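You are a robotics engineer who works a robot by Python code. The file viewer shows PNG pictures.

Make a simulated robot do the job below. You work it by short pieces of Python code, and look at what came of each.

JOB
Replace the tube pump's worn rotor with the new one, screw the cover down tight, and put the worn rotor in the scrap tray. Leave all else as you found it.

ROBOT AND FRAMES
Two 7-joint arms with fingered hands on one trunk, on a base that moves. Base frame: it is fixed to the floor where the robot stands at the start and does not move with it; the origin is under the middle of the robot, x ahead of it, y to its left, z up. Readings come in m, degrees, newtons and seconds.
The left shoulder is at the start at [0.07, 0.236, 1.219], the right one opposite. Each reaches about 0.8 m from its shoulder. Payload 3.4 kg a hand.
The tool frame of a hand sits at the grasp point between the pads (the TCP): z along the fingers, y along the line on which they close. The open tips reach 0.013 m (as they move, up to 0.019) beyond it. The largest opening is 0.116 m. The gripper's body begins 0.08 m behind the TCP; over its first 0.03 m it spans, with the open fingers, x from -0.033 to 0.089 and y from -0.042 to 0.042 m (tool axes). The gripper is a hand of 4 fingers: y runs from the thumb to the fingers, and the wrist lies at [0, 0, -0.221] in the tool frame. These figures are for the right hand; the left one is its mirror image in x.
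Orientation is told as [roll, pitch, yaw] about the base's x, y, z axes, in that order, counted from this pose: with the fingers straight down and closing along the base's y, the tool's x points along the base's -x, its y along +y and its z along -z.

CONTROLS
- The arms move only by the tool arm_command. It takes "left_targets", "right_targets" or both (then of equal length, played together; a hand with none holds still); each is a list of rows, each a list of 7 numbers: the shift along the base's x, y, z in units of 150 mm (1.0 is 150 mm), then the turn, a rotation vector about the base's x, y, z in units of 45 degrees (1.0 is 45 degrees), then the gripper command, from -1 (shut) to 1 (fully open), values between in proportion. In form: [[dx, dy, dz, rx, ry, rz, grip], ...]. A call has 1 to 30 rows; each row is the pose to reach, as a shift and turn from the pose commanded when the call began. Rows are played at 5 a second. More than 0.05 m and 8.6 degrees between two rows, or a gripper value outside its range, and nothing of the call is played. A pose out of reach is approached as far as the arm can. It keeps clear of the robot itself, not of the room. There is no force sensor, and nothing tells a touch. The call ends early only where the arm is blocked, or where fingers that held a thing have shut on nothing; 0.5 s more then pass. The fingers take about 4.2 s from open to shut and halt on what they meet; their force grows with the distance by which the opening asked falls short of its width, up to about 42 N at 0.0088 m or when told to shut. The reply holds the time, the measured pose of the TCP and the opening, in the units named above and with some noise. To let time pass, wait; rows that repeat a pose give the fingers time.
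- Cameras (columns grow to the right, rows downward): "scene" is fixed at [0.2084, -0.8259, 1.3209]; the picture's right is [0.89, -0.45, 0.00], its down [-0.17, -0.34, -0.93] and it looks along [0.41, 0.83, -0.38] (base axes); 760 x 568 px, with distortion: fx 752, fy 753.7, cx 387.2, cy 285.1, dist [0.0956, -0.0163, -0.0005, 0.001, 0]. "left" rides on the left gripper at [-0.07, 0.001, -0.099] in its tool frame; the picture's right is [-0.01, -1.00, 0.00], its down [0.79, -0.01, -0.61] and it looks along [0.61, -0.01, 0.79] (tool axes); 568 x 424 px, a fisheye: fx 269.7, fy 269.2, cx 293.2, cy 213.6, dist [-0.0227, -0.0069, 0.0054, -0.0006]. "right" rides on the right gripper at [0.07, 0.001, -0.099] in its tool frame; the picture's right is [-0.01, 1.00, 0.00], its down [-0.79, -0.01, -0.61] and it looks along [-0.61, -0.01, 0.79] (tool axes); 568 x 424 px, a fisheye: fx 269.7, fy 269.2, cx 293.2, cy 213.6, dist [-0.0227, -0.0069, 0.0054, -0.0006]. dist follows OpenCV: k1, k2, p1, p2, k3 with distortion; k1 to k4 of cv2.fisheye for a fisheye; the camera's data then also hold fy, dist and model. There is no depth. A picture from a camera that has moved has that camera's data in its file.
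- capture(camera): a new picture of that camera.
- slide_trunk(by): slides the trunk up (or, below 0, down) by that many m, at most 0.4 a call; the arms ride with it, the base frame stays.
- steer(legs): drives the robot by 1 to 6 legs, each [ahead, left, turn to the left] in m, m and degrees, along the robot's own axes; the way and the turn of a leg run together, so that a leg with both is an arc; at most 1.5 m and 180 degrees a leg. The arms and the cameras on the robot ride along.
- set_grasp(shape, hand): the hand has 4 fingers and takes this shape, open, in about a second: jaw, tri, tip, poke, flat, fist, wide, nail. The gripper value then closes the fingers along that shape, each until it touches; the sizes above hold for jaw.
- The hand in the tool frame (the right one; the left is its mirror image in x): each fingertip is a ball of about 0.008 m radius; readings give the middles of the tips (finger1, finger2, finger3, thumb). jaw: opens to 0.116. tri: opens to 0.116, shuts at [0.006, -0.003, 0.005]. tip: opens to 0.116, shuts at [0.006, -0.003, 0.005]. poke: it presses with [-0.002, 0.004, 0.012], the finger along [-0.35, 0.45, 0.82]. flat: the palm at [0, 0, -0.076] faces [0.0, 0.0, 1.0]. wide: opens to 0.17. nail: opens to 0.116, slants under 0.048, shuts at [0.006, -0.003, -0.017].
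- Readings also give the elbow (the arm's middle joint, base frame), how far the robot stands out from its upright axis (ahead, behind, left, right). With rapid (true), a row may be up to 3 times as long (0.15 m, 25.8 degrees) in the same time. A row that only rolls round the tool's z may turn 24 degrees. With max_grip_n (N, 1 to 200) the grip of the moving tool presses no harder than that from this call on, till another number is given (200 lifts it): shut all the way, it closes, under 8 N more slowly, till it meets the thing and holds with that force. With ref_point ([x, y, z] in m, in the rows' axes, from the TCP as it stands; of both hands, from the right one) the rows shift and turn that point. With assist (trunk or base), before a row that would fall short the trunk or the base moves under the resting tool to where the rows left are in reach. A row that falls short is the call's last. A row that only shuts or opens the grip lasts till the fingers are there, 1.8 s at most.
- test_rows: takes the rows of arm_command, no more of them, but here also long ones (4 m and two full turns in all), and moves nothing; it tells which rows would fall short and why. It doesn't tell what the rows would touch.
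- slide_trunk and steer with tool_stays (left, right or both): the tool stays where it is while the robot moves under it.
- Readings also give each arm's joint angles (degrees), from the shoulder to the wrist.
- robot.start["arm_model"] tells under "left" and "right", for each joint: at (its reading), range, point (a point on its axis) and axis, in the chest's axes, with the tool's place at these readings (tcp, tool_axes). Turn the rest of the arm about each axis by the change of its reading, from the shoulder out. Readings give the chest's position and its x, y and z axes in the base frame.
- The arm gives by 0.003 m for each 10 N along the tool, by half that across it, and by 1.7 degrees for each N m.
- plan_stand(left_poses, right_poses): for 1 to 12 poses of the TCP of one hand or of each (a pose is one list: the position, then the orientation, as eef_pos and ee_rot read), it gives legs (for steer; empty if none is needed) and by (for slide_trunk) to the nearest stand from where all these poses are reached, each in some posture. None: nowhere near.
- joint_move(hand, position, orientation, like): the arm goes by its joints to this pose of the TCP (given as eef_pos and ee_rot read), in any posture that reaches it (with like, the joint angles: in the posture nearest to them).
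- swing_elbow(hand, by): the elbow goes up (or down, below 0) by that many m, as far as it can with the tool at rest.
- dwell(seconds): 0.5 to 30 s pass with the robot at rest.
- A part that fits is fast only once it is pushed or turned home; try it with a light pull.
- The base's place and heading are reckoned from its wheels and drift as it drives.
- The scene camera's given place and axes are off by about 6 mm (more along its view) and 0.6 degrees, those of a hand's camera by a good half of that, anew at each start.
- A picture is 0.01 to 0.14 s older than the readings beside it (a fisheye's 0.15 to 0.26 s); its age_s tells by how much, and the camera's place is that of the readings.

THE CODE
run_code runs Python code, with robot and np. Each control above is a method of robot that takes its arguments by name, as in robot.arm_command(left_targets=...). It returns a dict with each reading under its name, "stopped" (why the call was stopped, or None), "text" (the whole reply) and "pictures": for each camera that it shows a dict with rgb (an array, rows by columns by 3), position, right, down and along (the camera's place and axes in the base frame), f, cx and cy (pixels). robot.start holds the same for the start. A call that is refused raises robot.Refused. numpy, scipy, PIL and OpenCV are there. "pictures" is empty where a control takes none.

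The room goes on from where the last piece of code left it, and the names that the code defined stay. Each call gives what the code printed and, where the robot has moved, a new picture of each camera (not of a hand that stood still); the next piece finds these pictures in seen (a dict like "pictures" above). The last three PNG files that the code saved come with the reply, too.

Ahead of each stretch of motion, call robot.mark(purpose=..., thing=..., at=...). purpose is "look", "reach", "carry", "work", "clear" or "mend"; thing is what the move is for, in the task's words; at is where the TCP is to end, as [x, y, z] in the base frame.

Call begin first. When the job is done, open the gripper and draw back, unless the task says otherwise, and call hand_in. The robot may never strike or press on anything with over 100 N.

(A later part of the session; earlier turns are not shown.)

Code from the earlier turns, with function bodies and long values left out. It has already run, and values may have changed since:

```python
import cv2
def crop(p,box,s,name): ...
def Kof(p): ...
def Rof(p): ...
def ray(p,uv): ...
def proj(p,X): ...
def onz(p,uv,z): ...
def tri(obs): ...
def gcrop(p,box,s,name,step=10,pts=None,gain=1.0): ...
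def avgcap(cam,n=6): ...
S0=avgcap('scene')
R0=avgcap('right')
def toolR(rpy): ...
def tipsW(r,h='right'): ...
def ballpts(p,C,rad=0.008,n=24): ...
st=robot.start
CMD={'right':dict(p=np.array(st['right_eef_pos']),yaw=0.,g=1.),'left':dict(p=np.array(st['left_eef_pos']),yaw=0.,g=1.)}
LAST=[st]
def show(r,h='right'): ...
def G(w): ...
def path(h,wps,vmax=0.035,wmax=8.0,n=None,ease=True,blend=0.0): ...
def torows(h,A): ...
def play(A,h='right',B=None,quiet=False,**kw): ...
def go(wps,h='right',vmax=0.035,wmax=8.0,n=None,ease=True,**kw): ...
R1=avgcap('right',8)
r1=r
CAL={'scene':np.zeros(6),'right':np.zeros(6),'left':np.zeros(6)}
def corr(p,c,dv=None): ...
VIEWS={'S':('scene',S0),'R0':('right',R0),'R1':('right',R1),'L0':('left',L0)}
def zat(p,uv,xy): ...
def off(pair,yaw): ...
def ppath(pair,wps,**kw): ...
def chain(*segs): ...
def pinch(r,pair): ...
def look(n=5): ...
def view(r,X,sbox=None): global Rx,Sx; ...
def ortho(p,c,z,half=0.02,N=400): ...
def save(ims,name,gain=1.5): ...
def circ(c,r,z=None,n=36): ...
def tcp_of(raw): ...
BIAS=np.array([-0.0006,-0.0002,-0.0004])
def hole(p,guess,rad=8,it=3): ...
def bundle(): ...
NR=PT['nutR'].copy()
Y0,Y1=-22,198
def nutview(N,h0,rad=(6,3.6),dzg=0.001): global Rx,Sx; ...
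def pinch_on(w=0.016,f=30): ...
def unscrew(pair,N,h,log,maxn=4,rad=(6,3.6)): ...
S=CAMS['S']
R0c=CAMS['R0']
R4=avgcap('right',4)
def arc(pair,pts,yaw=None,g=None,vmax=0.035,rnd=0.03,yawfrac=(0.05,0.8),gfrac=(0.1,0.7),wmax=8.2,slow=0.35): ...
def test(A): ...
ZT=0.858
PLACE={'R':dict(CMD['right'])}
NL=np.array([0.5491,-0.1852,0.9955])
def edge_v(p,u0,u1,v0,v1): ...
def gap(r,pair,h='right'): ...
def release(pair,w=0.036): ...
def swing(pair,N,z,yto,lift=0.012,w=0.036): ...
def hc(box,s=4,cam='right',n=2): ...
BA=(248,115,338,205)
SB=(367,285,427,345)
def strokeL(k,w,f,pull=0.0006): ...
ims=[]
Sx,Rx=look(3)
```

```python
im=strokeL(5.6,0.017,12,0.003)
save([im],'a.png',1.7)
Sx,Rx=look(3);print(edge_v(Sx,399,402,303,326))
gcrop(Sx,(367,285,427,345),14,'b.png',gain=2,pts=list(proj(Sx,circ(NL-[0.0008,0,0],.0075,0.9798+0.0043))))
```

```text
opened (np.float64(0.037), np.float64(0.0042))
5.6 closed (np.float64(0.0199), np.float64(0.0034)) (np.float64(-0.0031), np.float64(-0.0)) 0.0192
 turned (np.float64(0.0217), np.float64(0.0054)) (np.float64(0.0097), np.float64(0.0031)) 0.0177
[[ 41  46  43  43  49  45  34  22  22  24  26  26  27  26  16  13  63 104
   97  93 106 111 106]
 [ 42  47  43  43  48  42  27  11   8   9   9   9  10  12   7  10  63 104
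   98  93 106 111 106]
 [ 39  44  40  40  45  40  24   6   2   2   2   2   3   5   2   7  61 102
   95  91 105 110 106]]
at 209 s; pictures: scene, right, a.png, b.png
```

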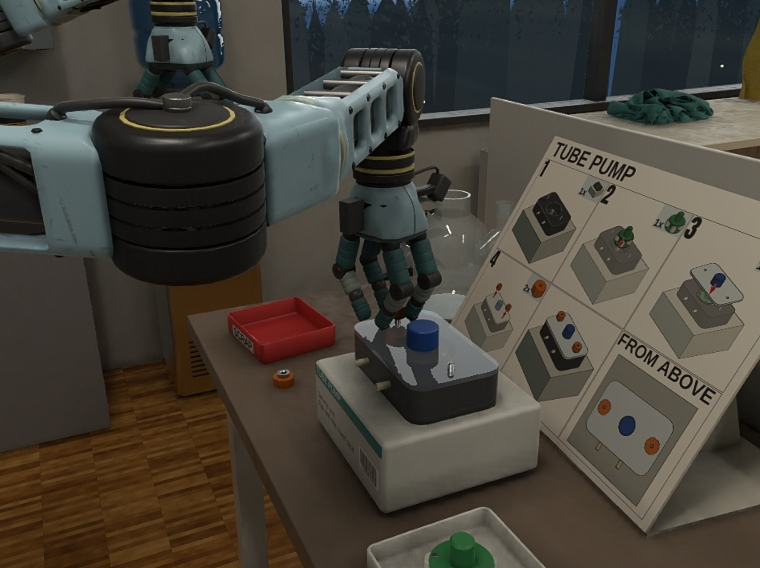

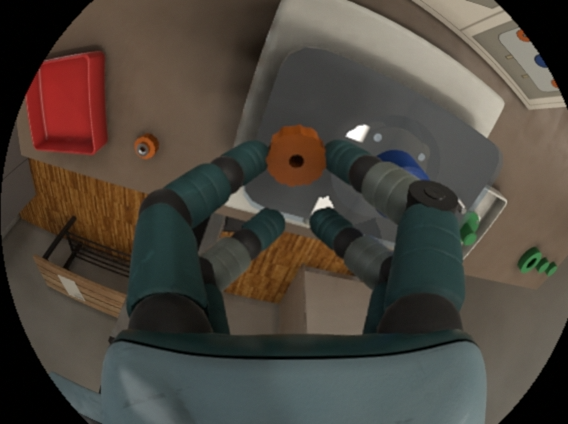

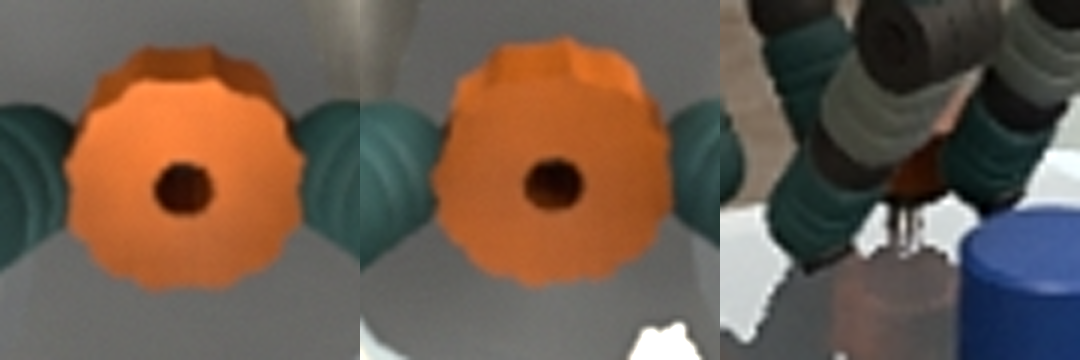

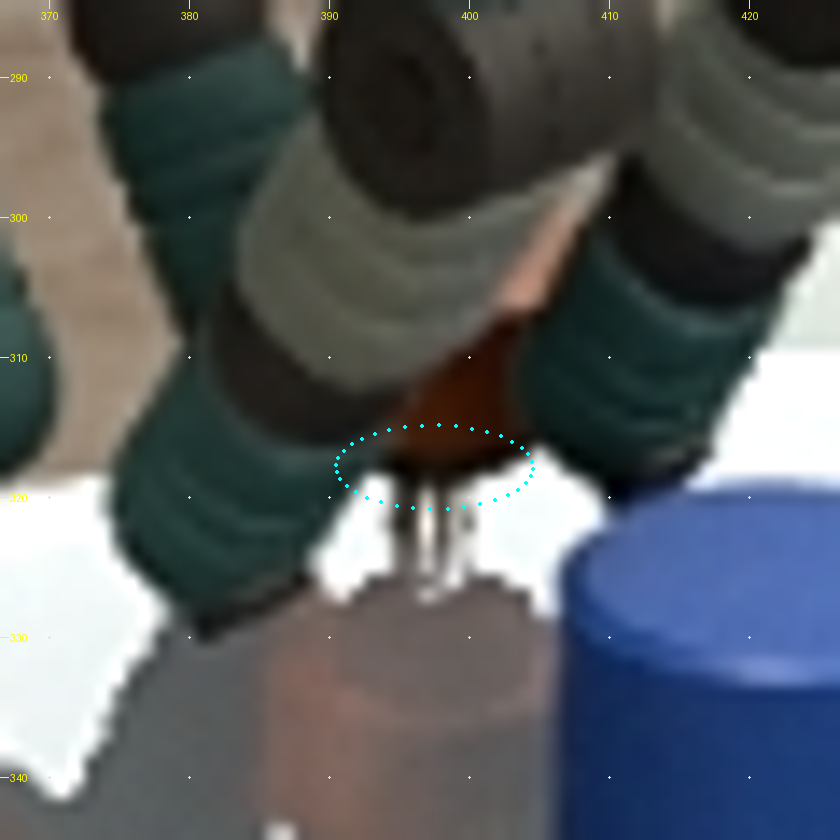

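```python
Rv=Rx; gcrop(Rv,(125,125,170,170),16,'c.png',gain=1.5,step=5)
PL=np.array([0.555,-0.070])
robot.mark(purpose='carry',thing='far thumb nut, to the table beside the pump',at=list(np.r_[PL,0.875]-off('A',182)))
r=play(ppath('A',[([NL[0],NL[1],1.018],None,None)],vmax=0.006,ease=False)); print(gap(r,'A'))
Rx=corr(avgcap('right',2),CAL['right']); hh=hole(Rx,(296,161),11); print(hh)
assert abs(hh[1]-161)<4
A=arc('A',[[NL[0],NL[1],1.025],[PL[0],PL[1],1.025],[PL[0],PL[1],0.884]],yaw=182,rnd=0.04)
if test(A):
    r=play(A); print(gap(r,'A')); Sx,Rx=look(3); gcrop(Rx,(205,100,385,330),5,'b.png',gain=1.6)
```

```text
t 210.0 stopped None pos [0.5313, -0.1896, 1.0183] rot [0.2, 0.0, -162.2] w 0.0168 
  tips [[0.0191, 0.0192, 0.0054], [-0.0193, 0.0148, 0.0036], [-0.0194, -0.0097, 0.0022], [0.0195, -0.0167, 0.005]] 
  q [86.6, 39.6, -81.4, 86.5, -93.3, 96.3, -61.4] chest [0.0042, 0.0014, 1.2188] cmd {'p': array([ 0.5316, -0.1909,  1.0184]), 'yaw': np.float64(198.0), 'g': np.float64(-0.7068965517241379)}
(np.float64(0.0199), np.float64(0.0052))
[294.8984 160.4479]
11 every row is in reach
t 212.8 stopped None pos [0.535, -0.0704, 0.8843] rot [0.2, -0.2, -178.0] w 0.0153 
  tips [[0.0191, 0.0192, 0.0054], [-0.0195, 0.0108, 0.0026], [-0.0189, -0.0075, 0.0014], [0.0195, -0.0167, 0.005]] 
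  q [75.5, 18.1, -88.6, 70.6, -102.1, 82.6, -38.8] chest [0.0039, 0.0014, 1.2192] cmd {'p': array([ 0.5366, -0.0705,  0.8844]), 'yaw': np.float64(182.0), 'g': np.float64(-0.7068965517241379)}
(np.float64(0.0199), np.float64(0.0052))
at 213 s; pictures: scene, right, c.png, b.png
```

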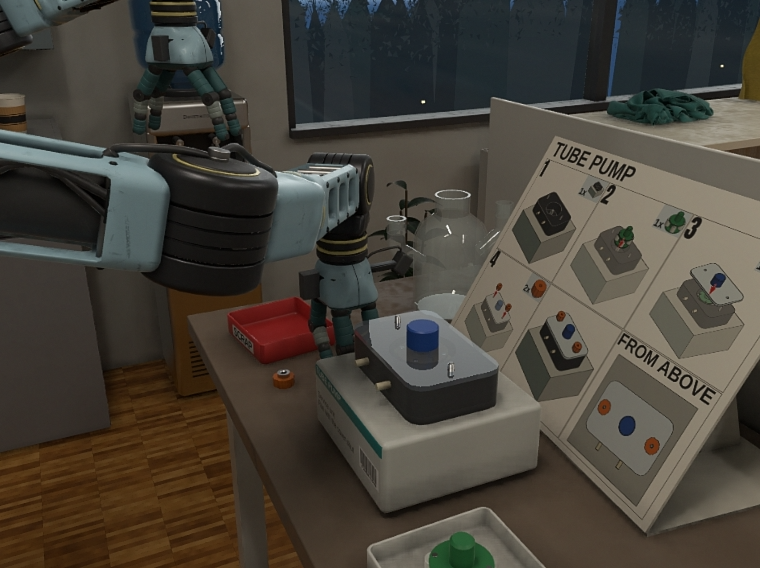

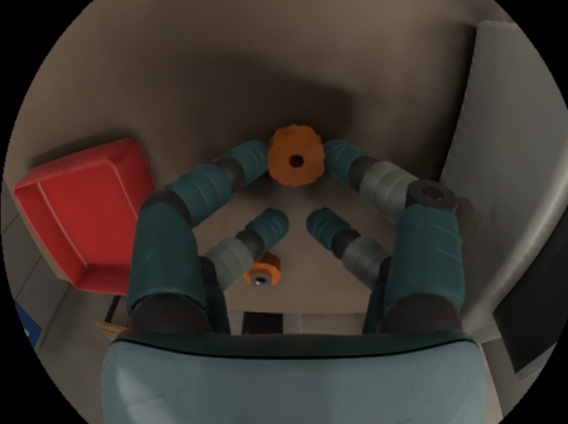

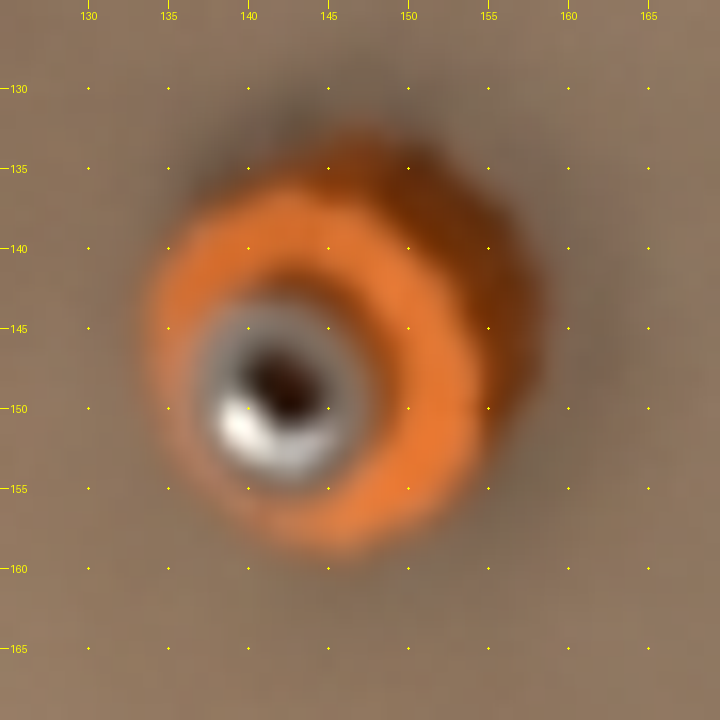

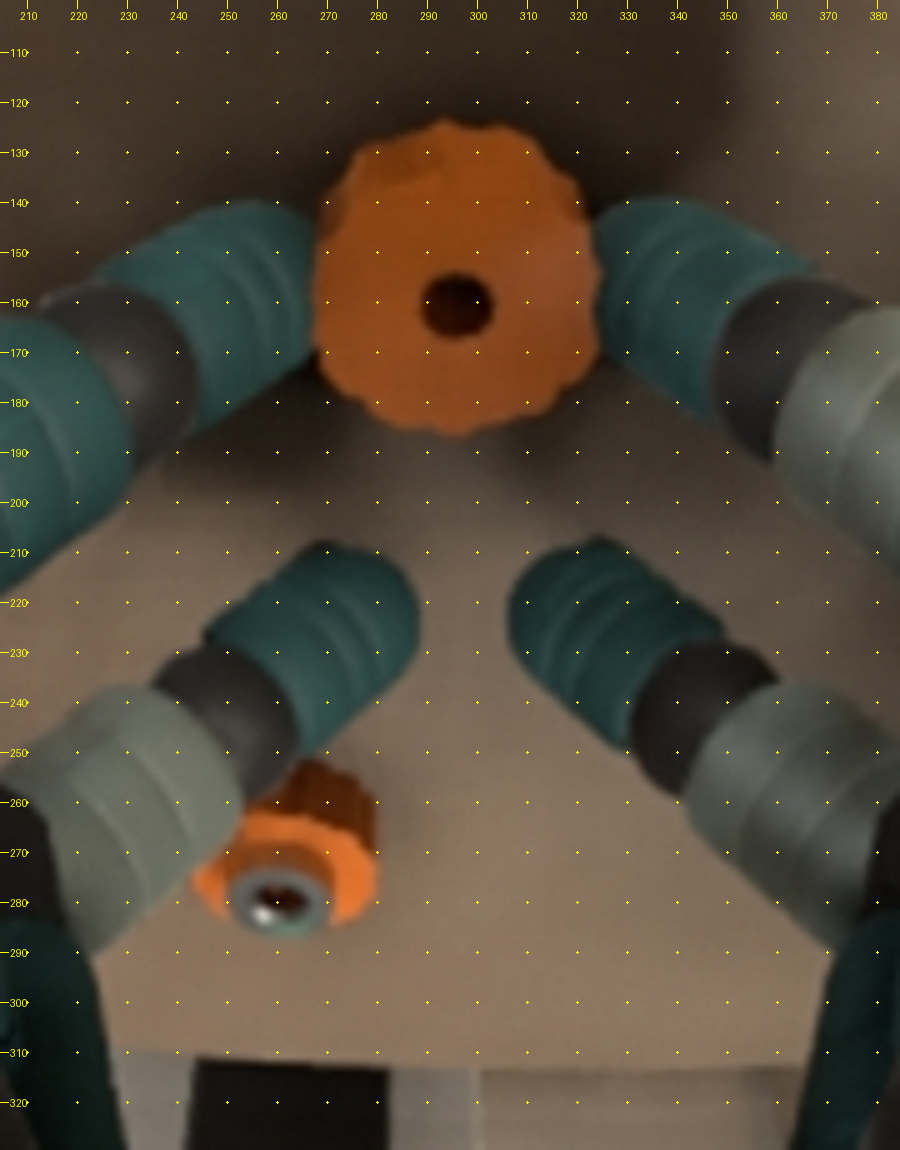

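```python
FN,e=tri([(Sx,(283,371.6)),(Rv,(142,149)),(Rx,(260.2,279.7))]);print(FN,e)
print(tri([(Sx,(283,371.6)),(Rx,(260.2,279.7))]))
zs=float(np.clip(FN[2]+0.0003,0.8745,0.877)); print(zs)
r=play(ppath('A',[([PL[0],PL[1],zs],None,None)],vmax=0.004)); a=hc(BA)
robot.mark(purpose='clear',thing='far thumb nut',at=list(CMD['right']['p']))
PLACE['L']=dict(CMD['right'])
try: r=release('A',0.038); show(r)
finally: save([a,hc(BA)],'a.png',1.7)
```

```text
[ 0.4624 -0.0497  0.8738] [array([0.5, 0.4]), array([0. , 0.3]), array([-0.8,  0.6])]
(array([ 0.4622, -0.0499,  0.8739]), [array([0.4, 0.5]), array([-0.6,  0.9])])
0.8745
t 214.4 stopped None pos [0.5352, -0.0695, 0.876] rot [0.3, -0.1, -178.0] w 0.0174 
  tips [[0.0191, 0.0192, 0.0054], [-0.0181, 0.0119, 0.0026], [-0.0187, -0.0084, 0.0023], [0.0195, -0.0167, 0.005]] 
  q [74.7, 17.8, -89.0, 70.1, -102.6, 81.6, -38.9] chest [0.0036, 0.0015, 1.2192] cmd {'p': array([ 0.5366, -0.0705,  0.8749]), 'yaw': np.float64(182.0), 'g': np.float64(-0.7068965517241379)}
 opened (np.float64(0.0382), np.float64(0.0052))
t 215.6 stopped None pos [0.5359, -0.0695, 0.8755] rot [0.3, -0.2, -178.0] w 0.0366 
  tips [[0.0191, 0.0274, 0.0046], [-0.0187, 0.0266, 0.0042], [-0.0186, -0.0257, 0.0054], [0.0185, -0.0268, 0.0059]] 
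  q [74.7, 17.7, -89.0, 69.8, -102.6, 81.6, -39.1] chest [0.0038, 0.0014, 1.2192] cmd {'p': array([ 0.5366, -0.0705,  0.8749]), 'yaw': np.float64(182.0), 'g': np.float64(-0.3448275862068966)}
at 216 s; pictures: scene, right, a.png
```

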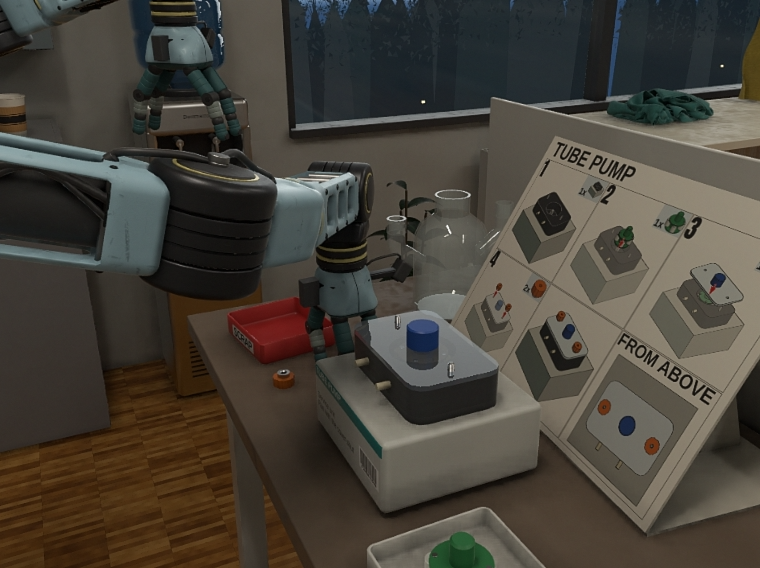

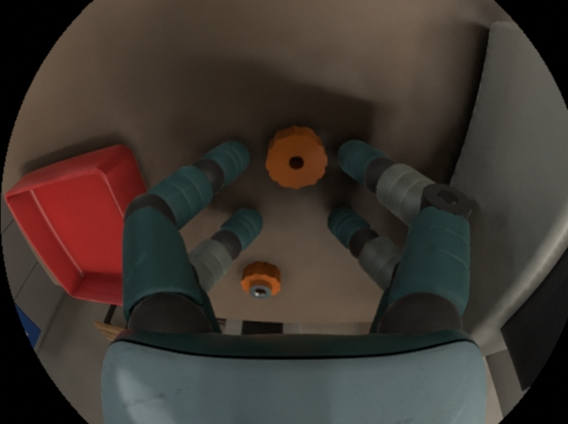

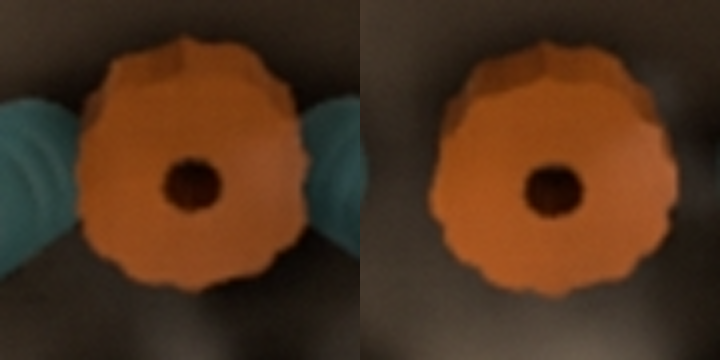

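```python
PLACE['Limg']=hole(avgcap('right',2),(296.5,162),11); print(PLACE['Limg'])
KN=np.array([(NR[0]+NL[0])/2,(NR[1]+NL[1])/2,0.9998]); print(KN)
robot.mark(purpose='reach',thing="the cover's knob",at=[KN[0],KN[1],0.996])
p0=CMD['right']['p']+BIAS
A=arc('C',[[p0[0],p0[1],1.045],[KN[0],KN[1],1.045],[KN[0],KN[1],1.02]],yaw=88,g=G(0.04),rnd=0.05,yawfrac=(0.35,0.95))
if test(A):
    r=play(A); R5=avgcap('right',4); Sx,Rx=look(3); S5=Sx
    gcrop(Rx,(170,20,420,290),4,'b.png',gain=1.6,pts=list(proj(Rx,circ(KN,.016,0.9985)))+[proj(Rx,np.r_[NR[:2],0.988]),proj(Rx,np.r_[NL[:2],0.988])])
    gcrop(Sx,(345,270,510,430),6,'a.png',gain=1.4)
print(onz(R0c,[(97,168),(110,168),(67,171)],ZT+.005),onz(R0c,[(208,140),(220,212)],0.883))
```

```text
[296.0147 162.0608]
[ 0.5465 -0.2428  0.9998]
20 every row is in reach
t 220.1 stopped None pos [0.5458, -0.2419, 1.0199] rot [0.0, -0.2, 88.0] w 0.0405 
  tips [[0.0186, 0.0282, 0.0055], [-0.0194, 0.027, 0.0045], [-0.0186, -0.0275, 0.0049], [0.0192, -0.0276, 0.0037]] 
  q [86.2, 43.8, -80.0, 82.0, -93.7, 96.7, 39.8] chest [0.0032, 0.0006, 1.219] cmd {'p': array([ 0.5471, -0.2426,  1.0204]), 'yaw': np.float64(88.0), 'g': np.float64(-0.31034482758620696)}
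[[ 0.4508 -0.7105  0.863 ]
 [ 0.4541 -0.679   0.863 ]
 [ 0.4475 -0.7986  0.863 ]] [[ 0.4167 -0.4812  0.883 ]
 [ 0.5357 -0.4833  0.883 ]]
at 220 s; pictures: scene, right, b.png, a.png
```

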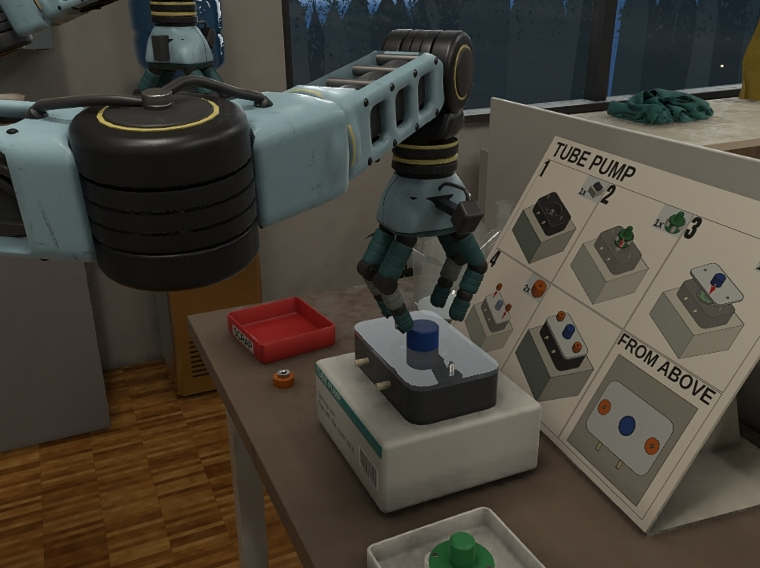

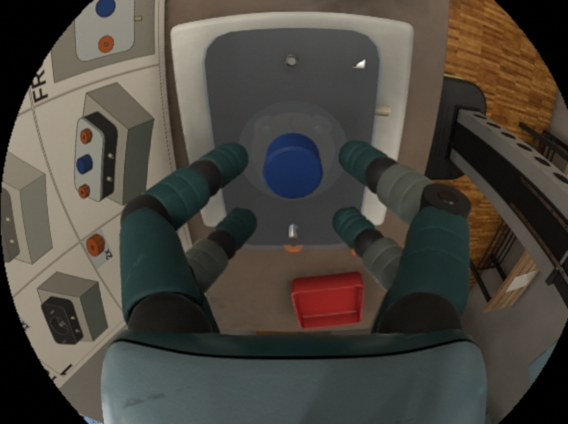

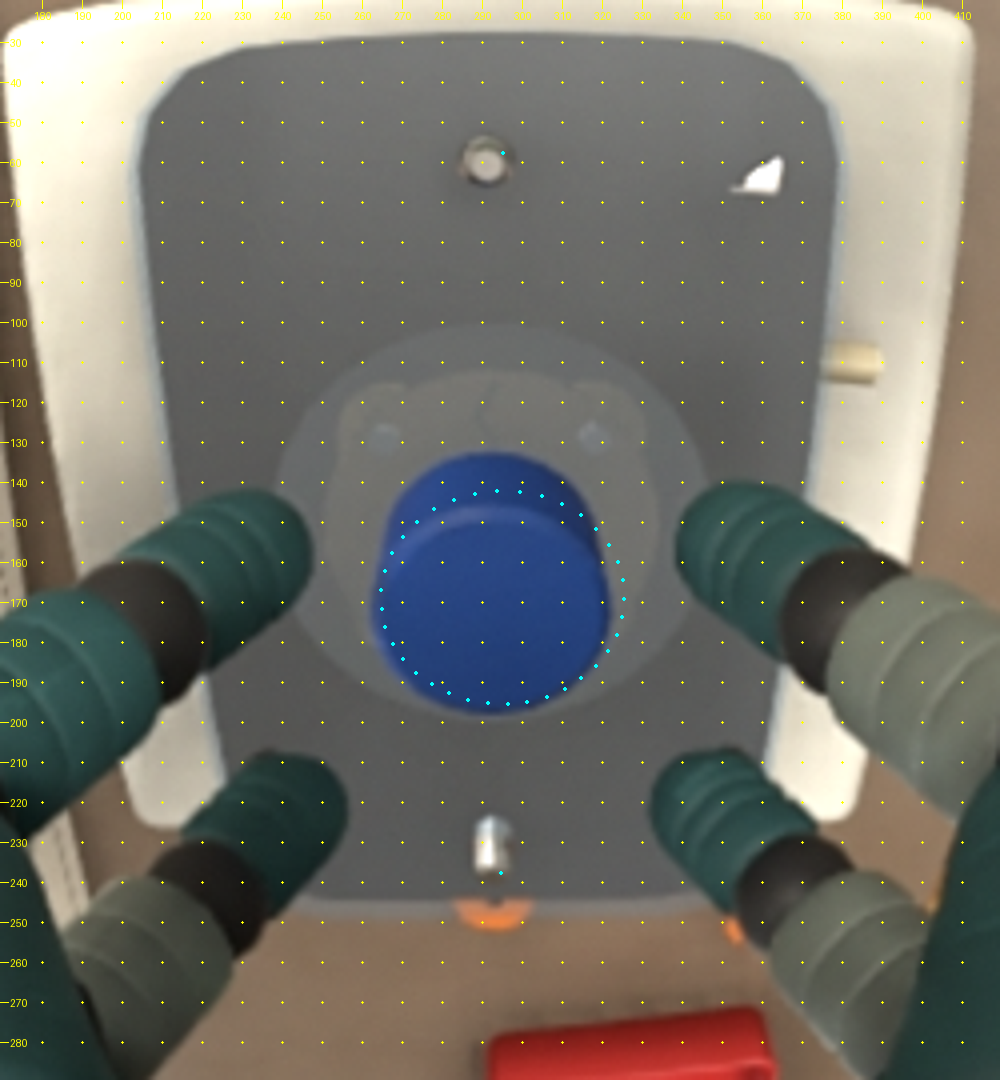

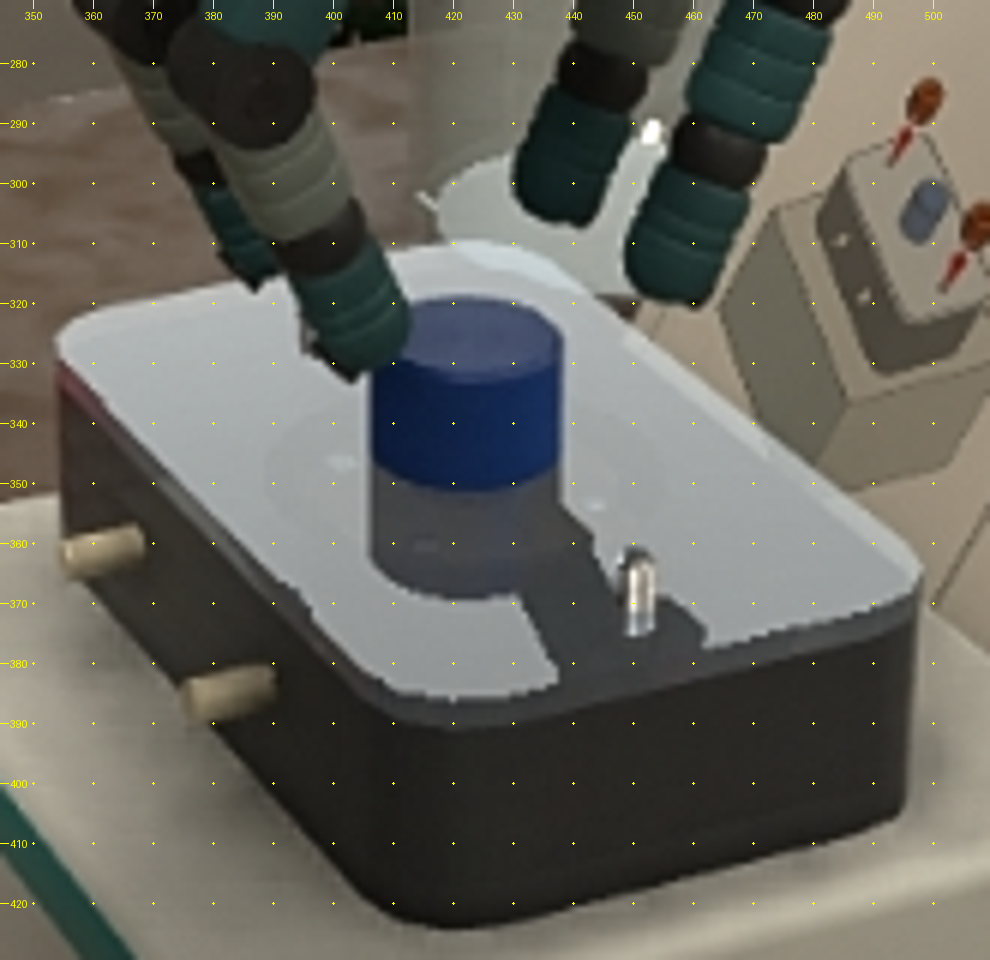

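```python
CAMT=np.array([0.070,0.001,-0.099])
Ms=[toolR(st['right_ee_rot']).T@Rof(R0),toolR(r1['right_ee_rot']).T@Rof(R1),toolR([0,0,-21.9]).T@Rof(VIEWS['R2'][1]),toolR([0.1,-0.1,198.1]).T@Rof(VIEWS['R3'][1]),toolR([0,-0.1,88]).T@Rof(R5)]
U,_,Vt=np.linalg.svd(np.mean(Ms,0)); CAMR=U@Vt; print(CAMR)
def camcmd(raw,c=None):
    c=c or CMD['right']; R=toolR([0,0,c['yaw']]); q=dict(raw); q['position']=c['p']+BIAS+R@CAMT
    q['right'],q['down'],q['along']=(R@CAMR).T
    return corr(q,CAL['right'])
Rc=camcmd(R5); print('knob',onz(Rc,[(262.3,171),(322.3,171),(292,145.3),(293,198)],0.9985),'studs',onz(Rc,[(291.3,60.3),(292.6,235)],0.9885))
c=CMD['right']; T=c['p']+BIAS+np.array([[0.019,.028,.005],[-0.019,.028,.005],[-0.019,-.028,.005],[0.019,-.028,.005]])@toolR([0,0,88]).T; print(proj(Rc,T))
k=onz(Rc,[(262.3,171),(322.3,171),(292,145.3),(293,198)],0.9985); KG=np.array([k[:2,0].mean(),k[2:,1].mean(),0.9965]); print(KG)
r=play(ppath('C',[(KG,None,None)],vmax=0.008,n=4))
R6=avgcap('right',3)
r=go([(None,None,G(0.0))],n=1,ease=False,max_grip_n=12)
R7=avgcap('right',3); COVER=dict(CMD['right'])
gcrop(R6,(190,30,400,290),3,'a.png',gain=1.6);gcrop(R7,(190,30,400,290),3,'b.png',gain=1.6)
```

```text
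[[-0.0097 -0.7943 -0.6074]
 [ 1.     -0.0082 -0.0053]
 [-0.0008 -0.6075  0.7944]]
knob [[ 0.5623 -0.2457  0.9985]
 [ 0.5311 -0.2442  0.9985]
 [ 0.5461 -0.2594  0.9985]
 [ 0.5471 -0.2278  0.9985]] studs [[ 0.5445 -0.3009  0.9885]
 [ 0.5491 -0.1913  0.9885]]
[[355.6053 155.2841]
 [347.1649 221.7753]
 [239.6718 222.904 ]
 [229.3876 156.7656]]
[ 0.5467 -0.2436  0.9965]
t 221.5 stopped None pos [0.5461, -0.2449, 0.9974] rot [0.0, -0.2, 88.1] w 0.0405 
  tips [[0.0186, 0.0282, 0.0055], [-0.0194, 0.027, 0.0045], [-0.0186, -0.0275, 0.0049], [0.0192, -0.0276, 0.0037]] 
  q [83.9, 44.2, -80.9, 82.3, -95.0, 94.1, 39.5] chest [0.0032, 0.0006, 1.219] cmd {'p': array([ 0.5473, -0.2434,  0.9969]), 'yaw': np.float64(88.0), 'g': np.float64(-0.31034482758620696)}
t 223.5 stopped None pos [0.546, -0.2448, 0.9974] rot [-0.1, -0.3, 88.1] w 0.008 
  tips [[0.0193, 0.0073, 0.0028], [-0.0189, 0.0112, 0.0039], [-0.0198, -0.0127, 0.0033], [0.0191, -0.0067, 0.0022]] 
  q [83.9, 44.2, -80.8, 82.3, -94.9, 94.0, 39.5] chest [0.0031, 0.0006, 1.219] cmd {'p': array([ 0.5473, -0.2434,  0.9969]), 'yaw': np.float64(88.0), 'g': np.float64(-1.0)}
at 224 s; pictures: scene, right, a.png, b.png
```

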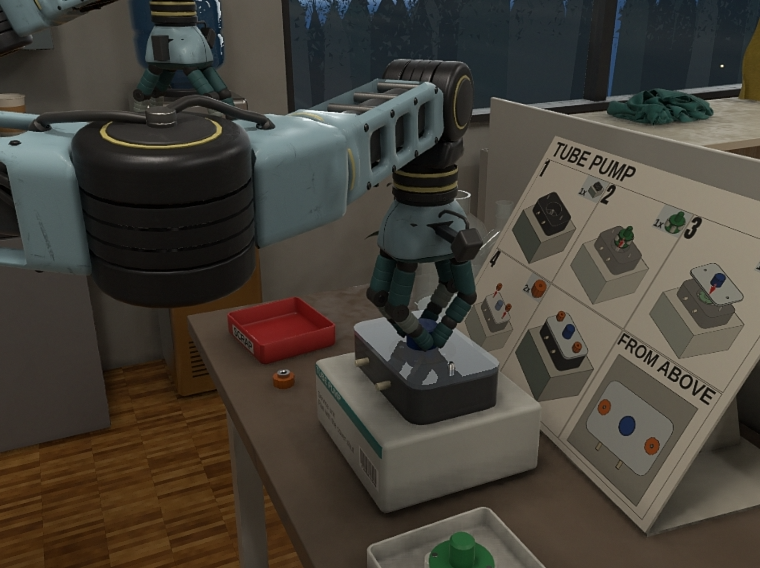

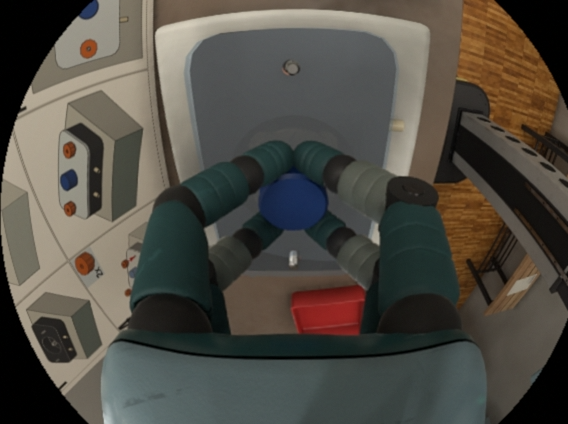

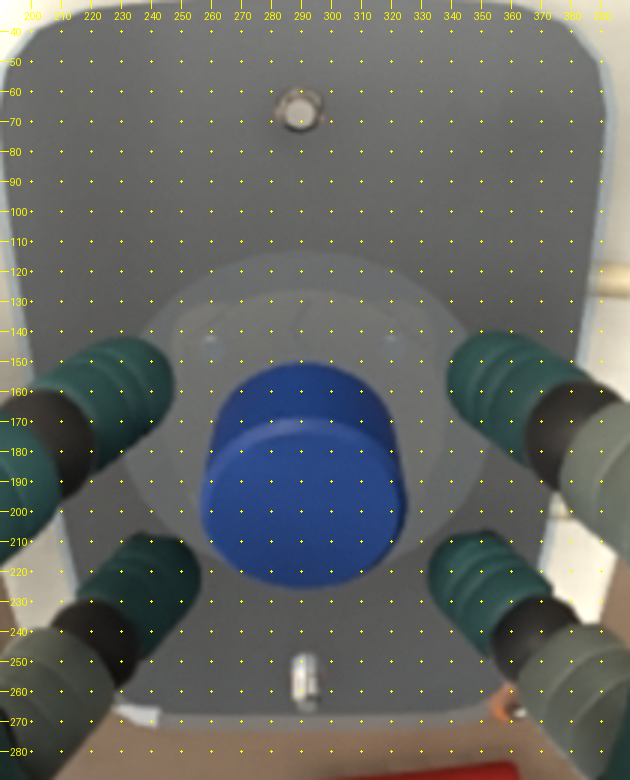

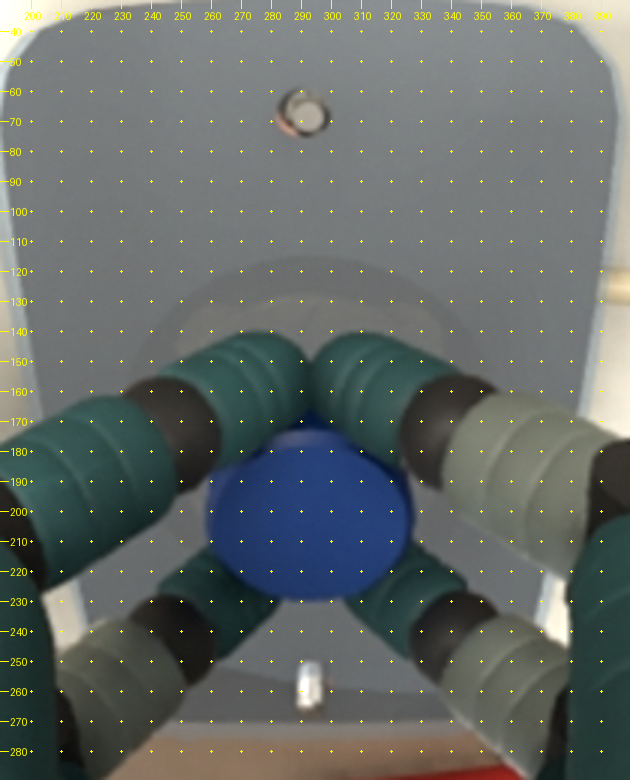

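```python
CP=np.array([0.53,-0.585])
robot.mark(purpose='carry',thing='the cover, to the free table',at=[CP[0],CP[1],ZT+0.021])
r=play(ppath('C',[(KG+[0,0,0.04],None,None)],vmax=0.006))
R8=avgcap('right',3);Sx,Rx=look(3)
gcrop(R8,(190,30,400,290),3,'b.png',gain=1.6);gcrop(Sx,(345,260,510,430),6,'a.png',gain=1.6)
```

```text
t 225.8 stopped None pos [0.5469, -0.2433, 1.0369] rot [0.0, -0.3, 88.1] w 0.0081 
  tips [[0.0199, 0.006, 0.0027], [-0.0189, 0.0114, 0.0045], [-0.0198, -0.0127, 0.0033], [0.0191, -0.007, 0.0014]] 
  q [87.6, 43.6, -79.1, 81.5, -93.1, 98.7, 39.4] chest [0.0033, 0.0006, 1.219] cmd {'p': array([ 0.5473, -0.2434,  1.0369]), 'yaw': np.float64(88.0), 'g': np.float64(-1.0)}
at 226 s; pictures: scene, right, b.png, a.png
```

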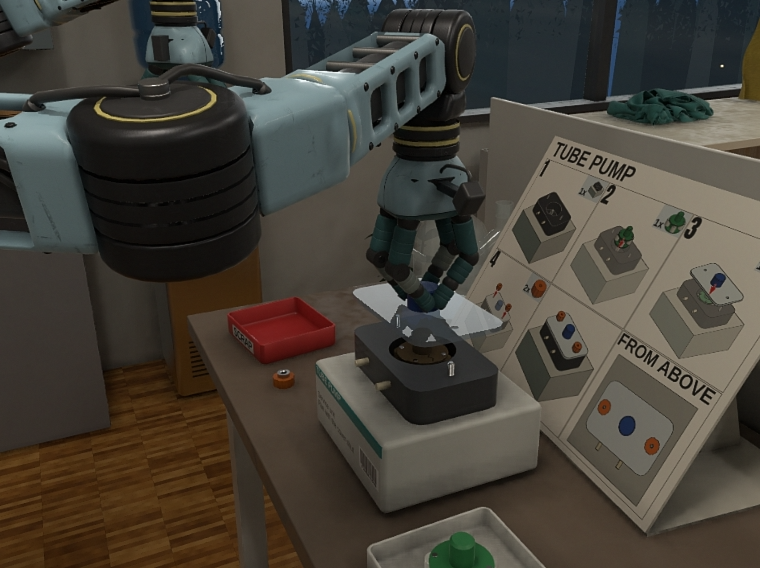

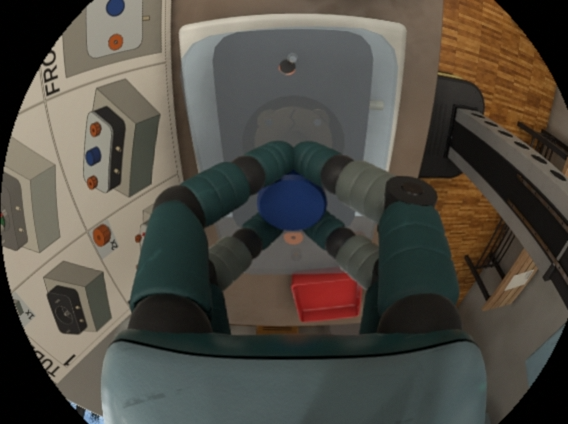

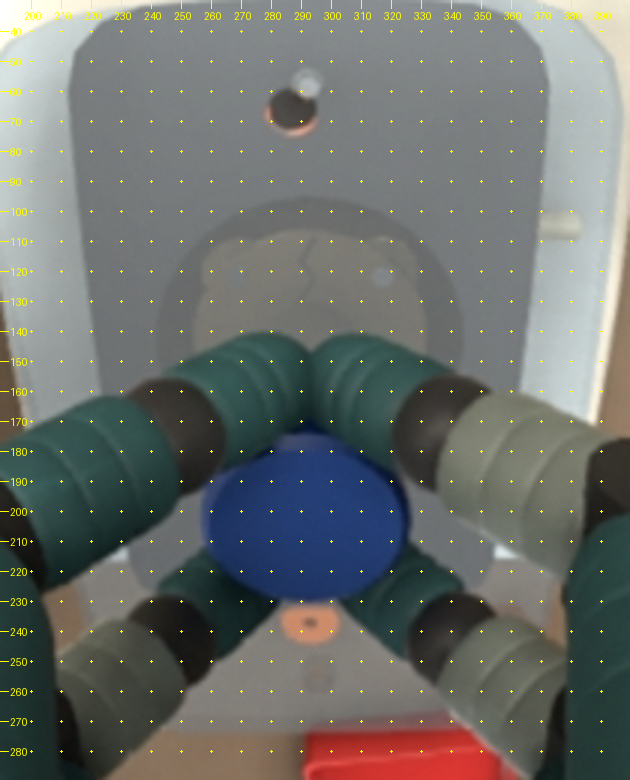

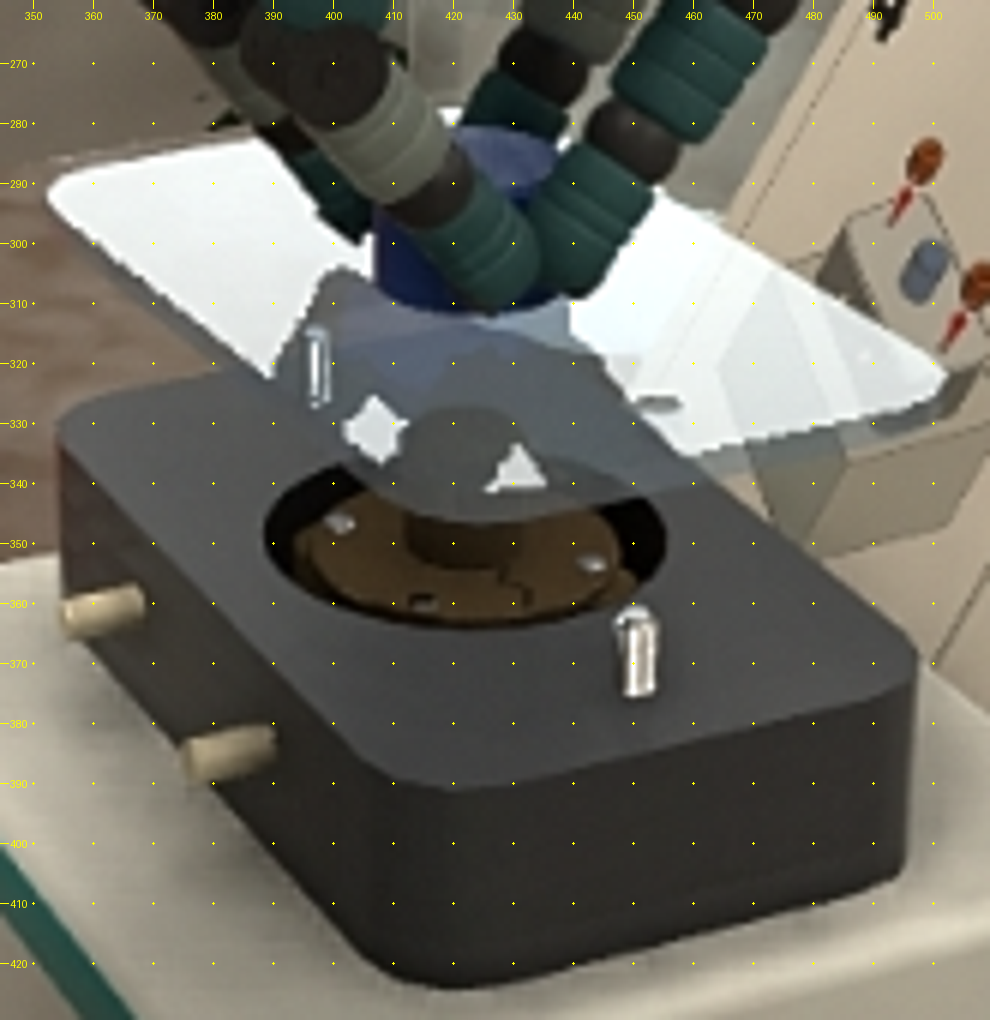

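```python
fp=[[CP[0]+a*0.05,CP[1]+b*0.077,ZT] for a in np.linspace(-1,1,7) for b in (-1,1)]+[[CP[0]+a*0.05,CP[1]+b*0.077,ZT] for b in np.linspace(-1,1,9) for a in (-1,1)]
c4=corr(R4,CAL['right'])
gcrop(c4,(300,40,568,320),3,'a.png',step=50,pts=proj(c4,fp))
gcrop(R0c,(20,100,320,330),3,'b.png',step=50,pts=proj(R0c,fp))
A=arc('C',[[CP[0],CP[1],1.0365],[CP[0],CP[1],0.886]],rnd=0.08,vmax=0.03); test(A); print(A[:,:3])
```

```text
24 right hand would fall short: row 22, 23, 24 (row 22: the arm is stretched; short by 0.013 m and 0.0 degrees; the last pose is in reach with the trunk moved by -0.05 m; with assist the robot looks for a place from which the rows are in reach)
[[ 0.547  -0.2481  1.0369]
 [ 0.5466 -0.2566  1.0369]
 [ 0.546  -0.2686  1.0369]
 [ 0.5453 -0.2836  1.0369]
 [ 0.5444 -0.3015  1.0369]
 [ 0.5434 -0.3217  1.0369]
 [ 0.5424 -0.344   1.0369]
 [ 0.5412 -0.3681  1.0369]
 [ 0.5399 -0.3935  1.0369]
 [ 0.5387 -0.42    1.0369]
 [ 0.5373 -0.4471  1.0369]
 [ 0.536  -0.4746  1.0369]
 [ 0.5346 -0.5021  1.0369]
 [ 0.5333 -0.5291  1.0347]
 [ 0.5321 -0.5539  1.026 ]
 [ 0.5312 -0.5724  1.0089]
 [ 0.5307 -0.582   0.987 ]
 [ 0.5306 -0.5846  0.9648]
 [ 0.5306 -0.5848  0.9445]
 [ 0.5306 -0.5848  0.9267]
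 [ 0.5306 -0.5848  0.9116]
 [ 0.5306 -0.5848  0.8996]
 [ 0.5306 -0.5848  0.8911]
 [ 0.5306 -0.5848  0.8864]]
at 226 s; pictures: scene, a.png, b.png
```

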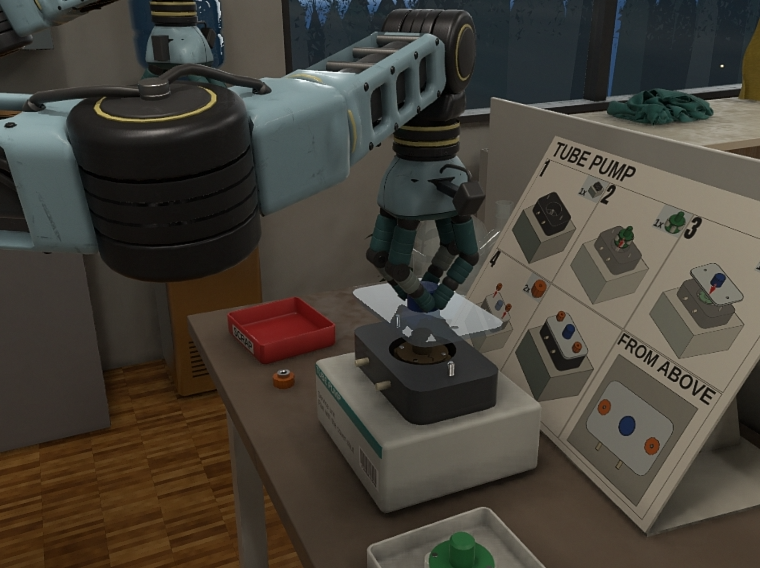

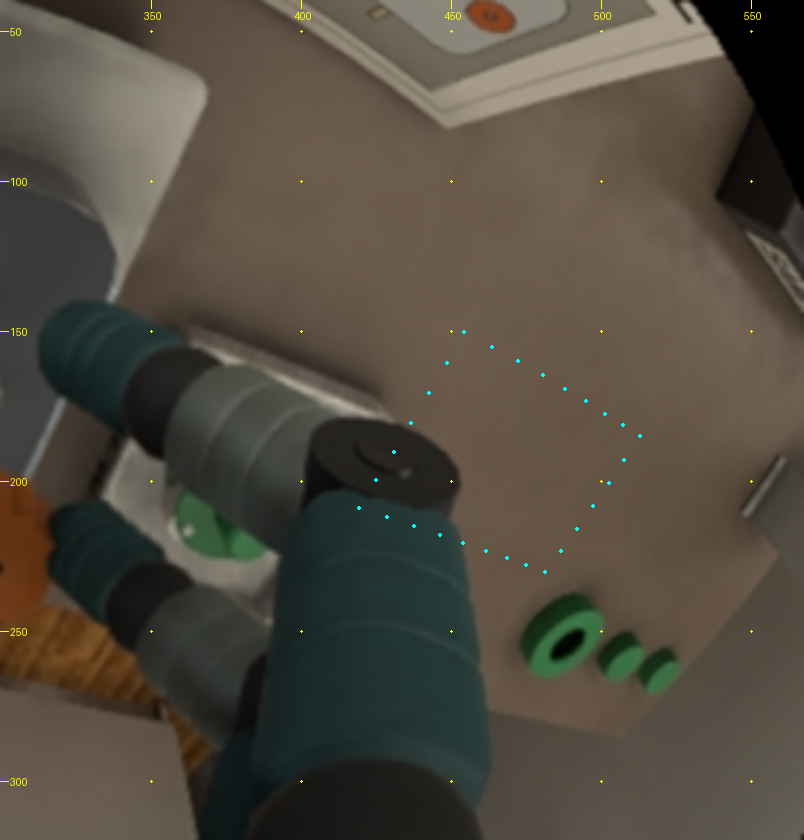

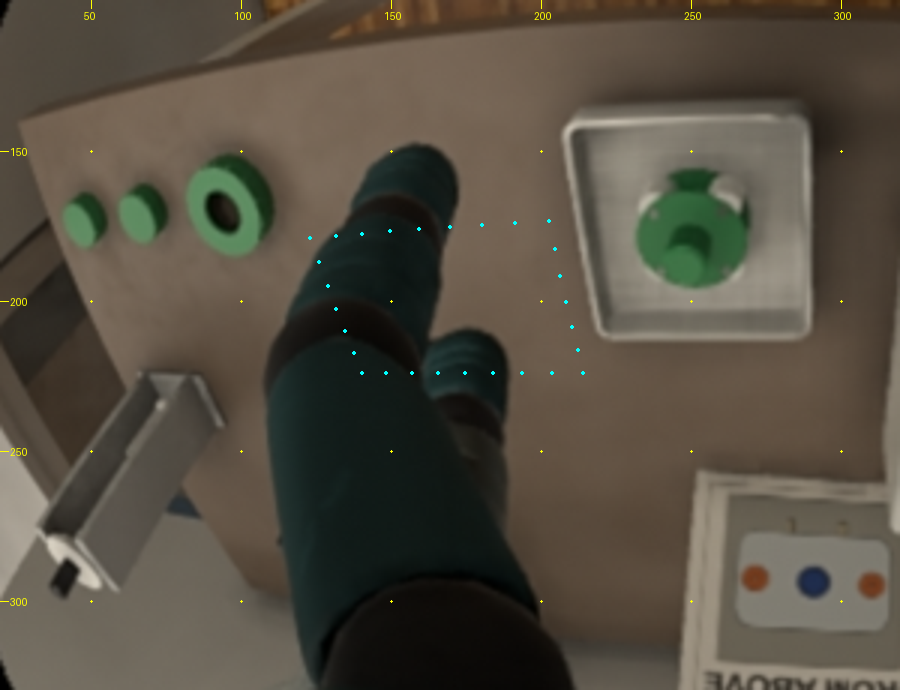

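```python
CP=np.array([0.485,-0.583])
robot.mark(purpose='carry',thing='the cover, to the free table',at=[CP[0],CP[1],0.878])
A=arc('C',[[CP[0],CP[1],1.0365],[CP[0],CP[1],0.888]],rnd=0.08,vmax=0.03)
A=np.vstack([A,A[-1]-[0,0,0.004,0,0],A[-1]-[0,0,0.0075,0,0],A[-1]-[0,0,0.0105,0,0]])
if test(A):
    r=play(A); R9=avgcap('right',3); gcrop(R9,(150,0,440,340),3,'b.png',gain=1.5,step=50)
    S6=avgcap('scene',6); gcrop(S6,(375,305,475,385),12,'a.png',gain=2.2)
```

```text
27 every row is in reach
t 231.4 stopped None pos [0.485, -0.5826, 0.8799] rot [0.0, -0.1, 88.1] w 0.008 
  tips [[0.0199, 0.006, 0.0027], [-0.0189, 0.0114, 0.0045], [-0.0198, -0.0127, 0.0033], [0.0191, -0.007, 0.0014]] 
  q [70.1, 64.2, -82.3, 47.9, -89.3, 76.4, -15.0] chest [0.0031, -0.0001, 1.2185] cmd {'p': array([ 0.4856, -0.5828,  0.8779]), 'yaw': np.float64(88.0), 'g': np.float64(-1.0)}
at 231 s; pictures: scene, right, b.png, a.png
```

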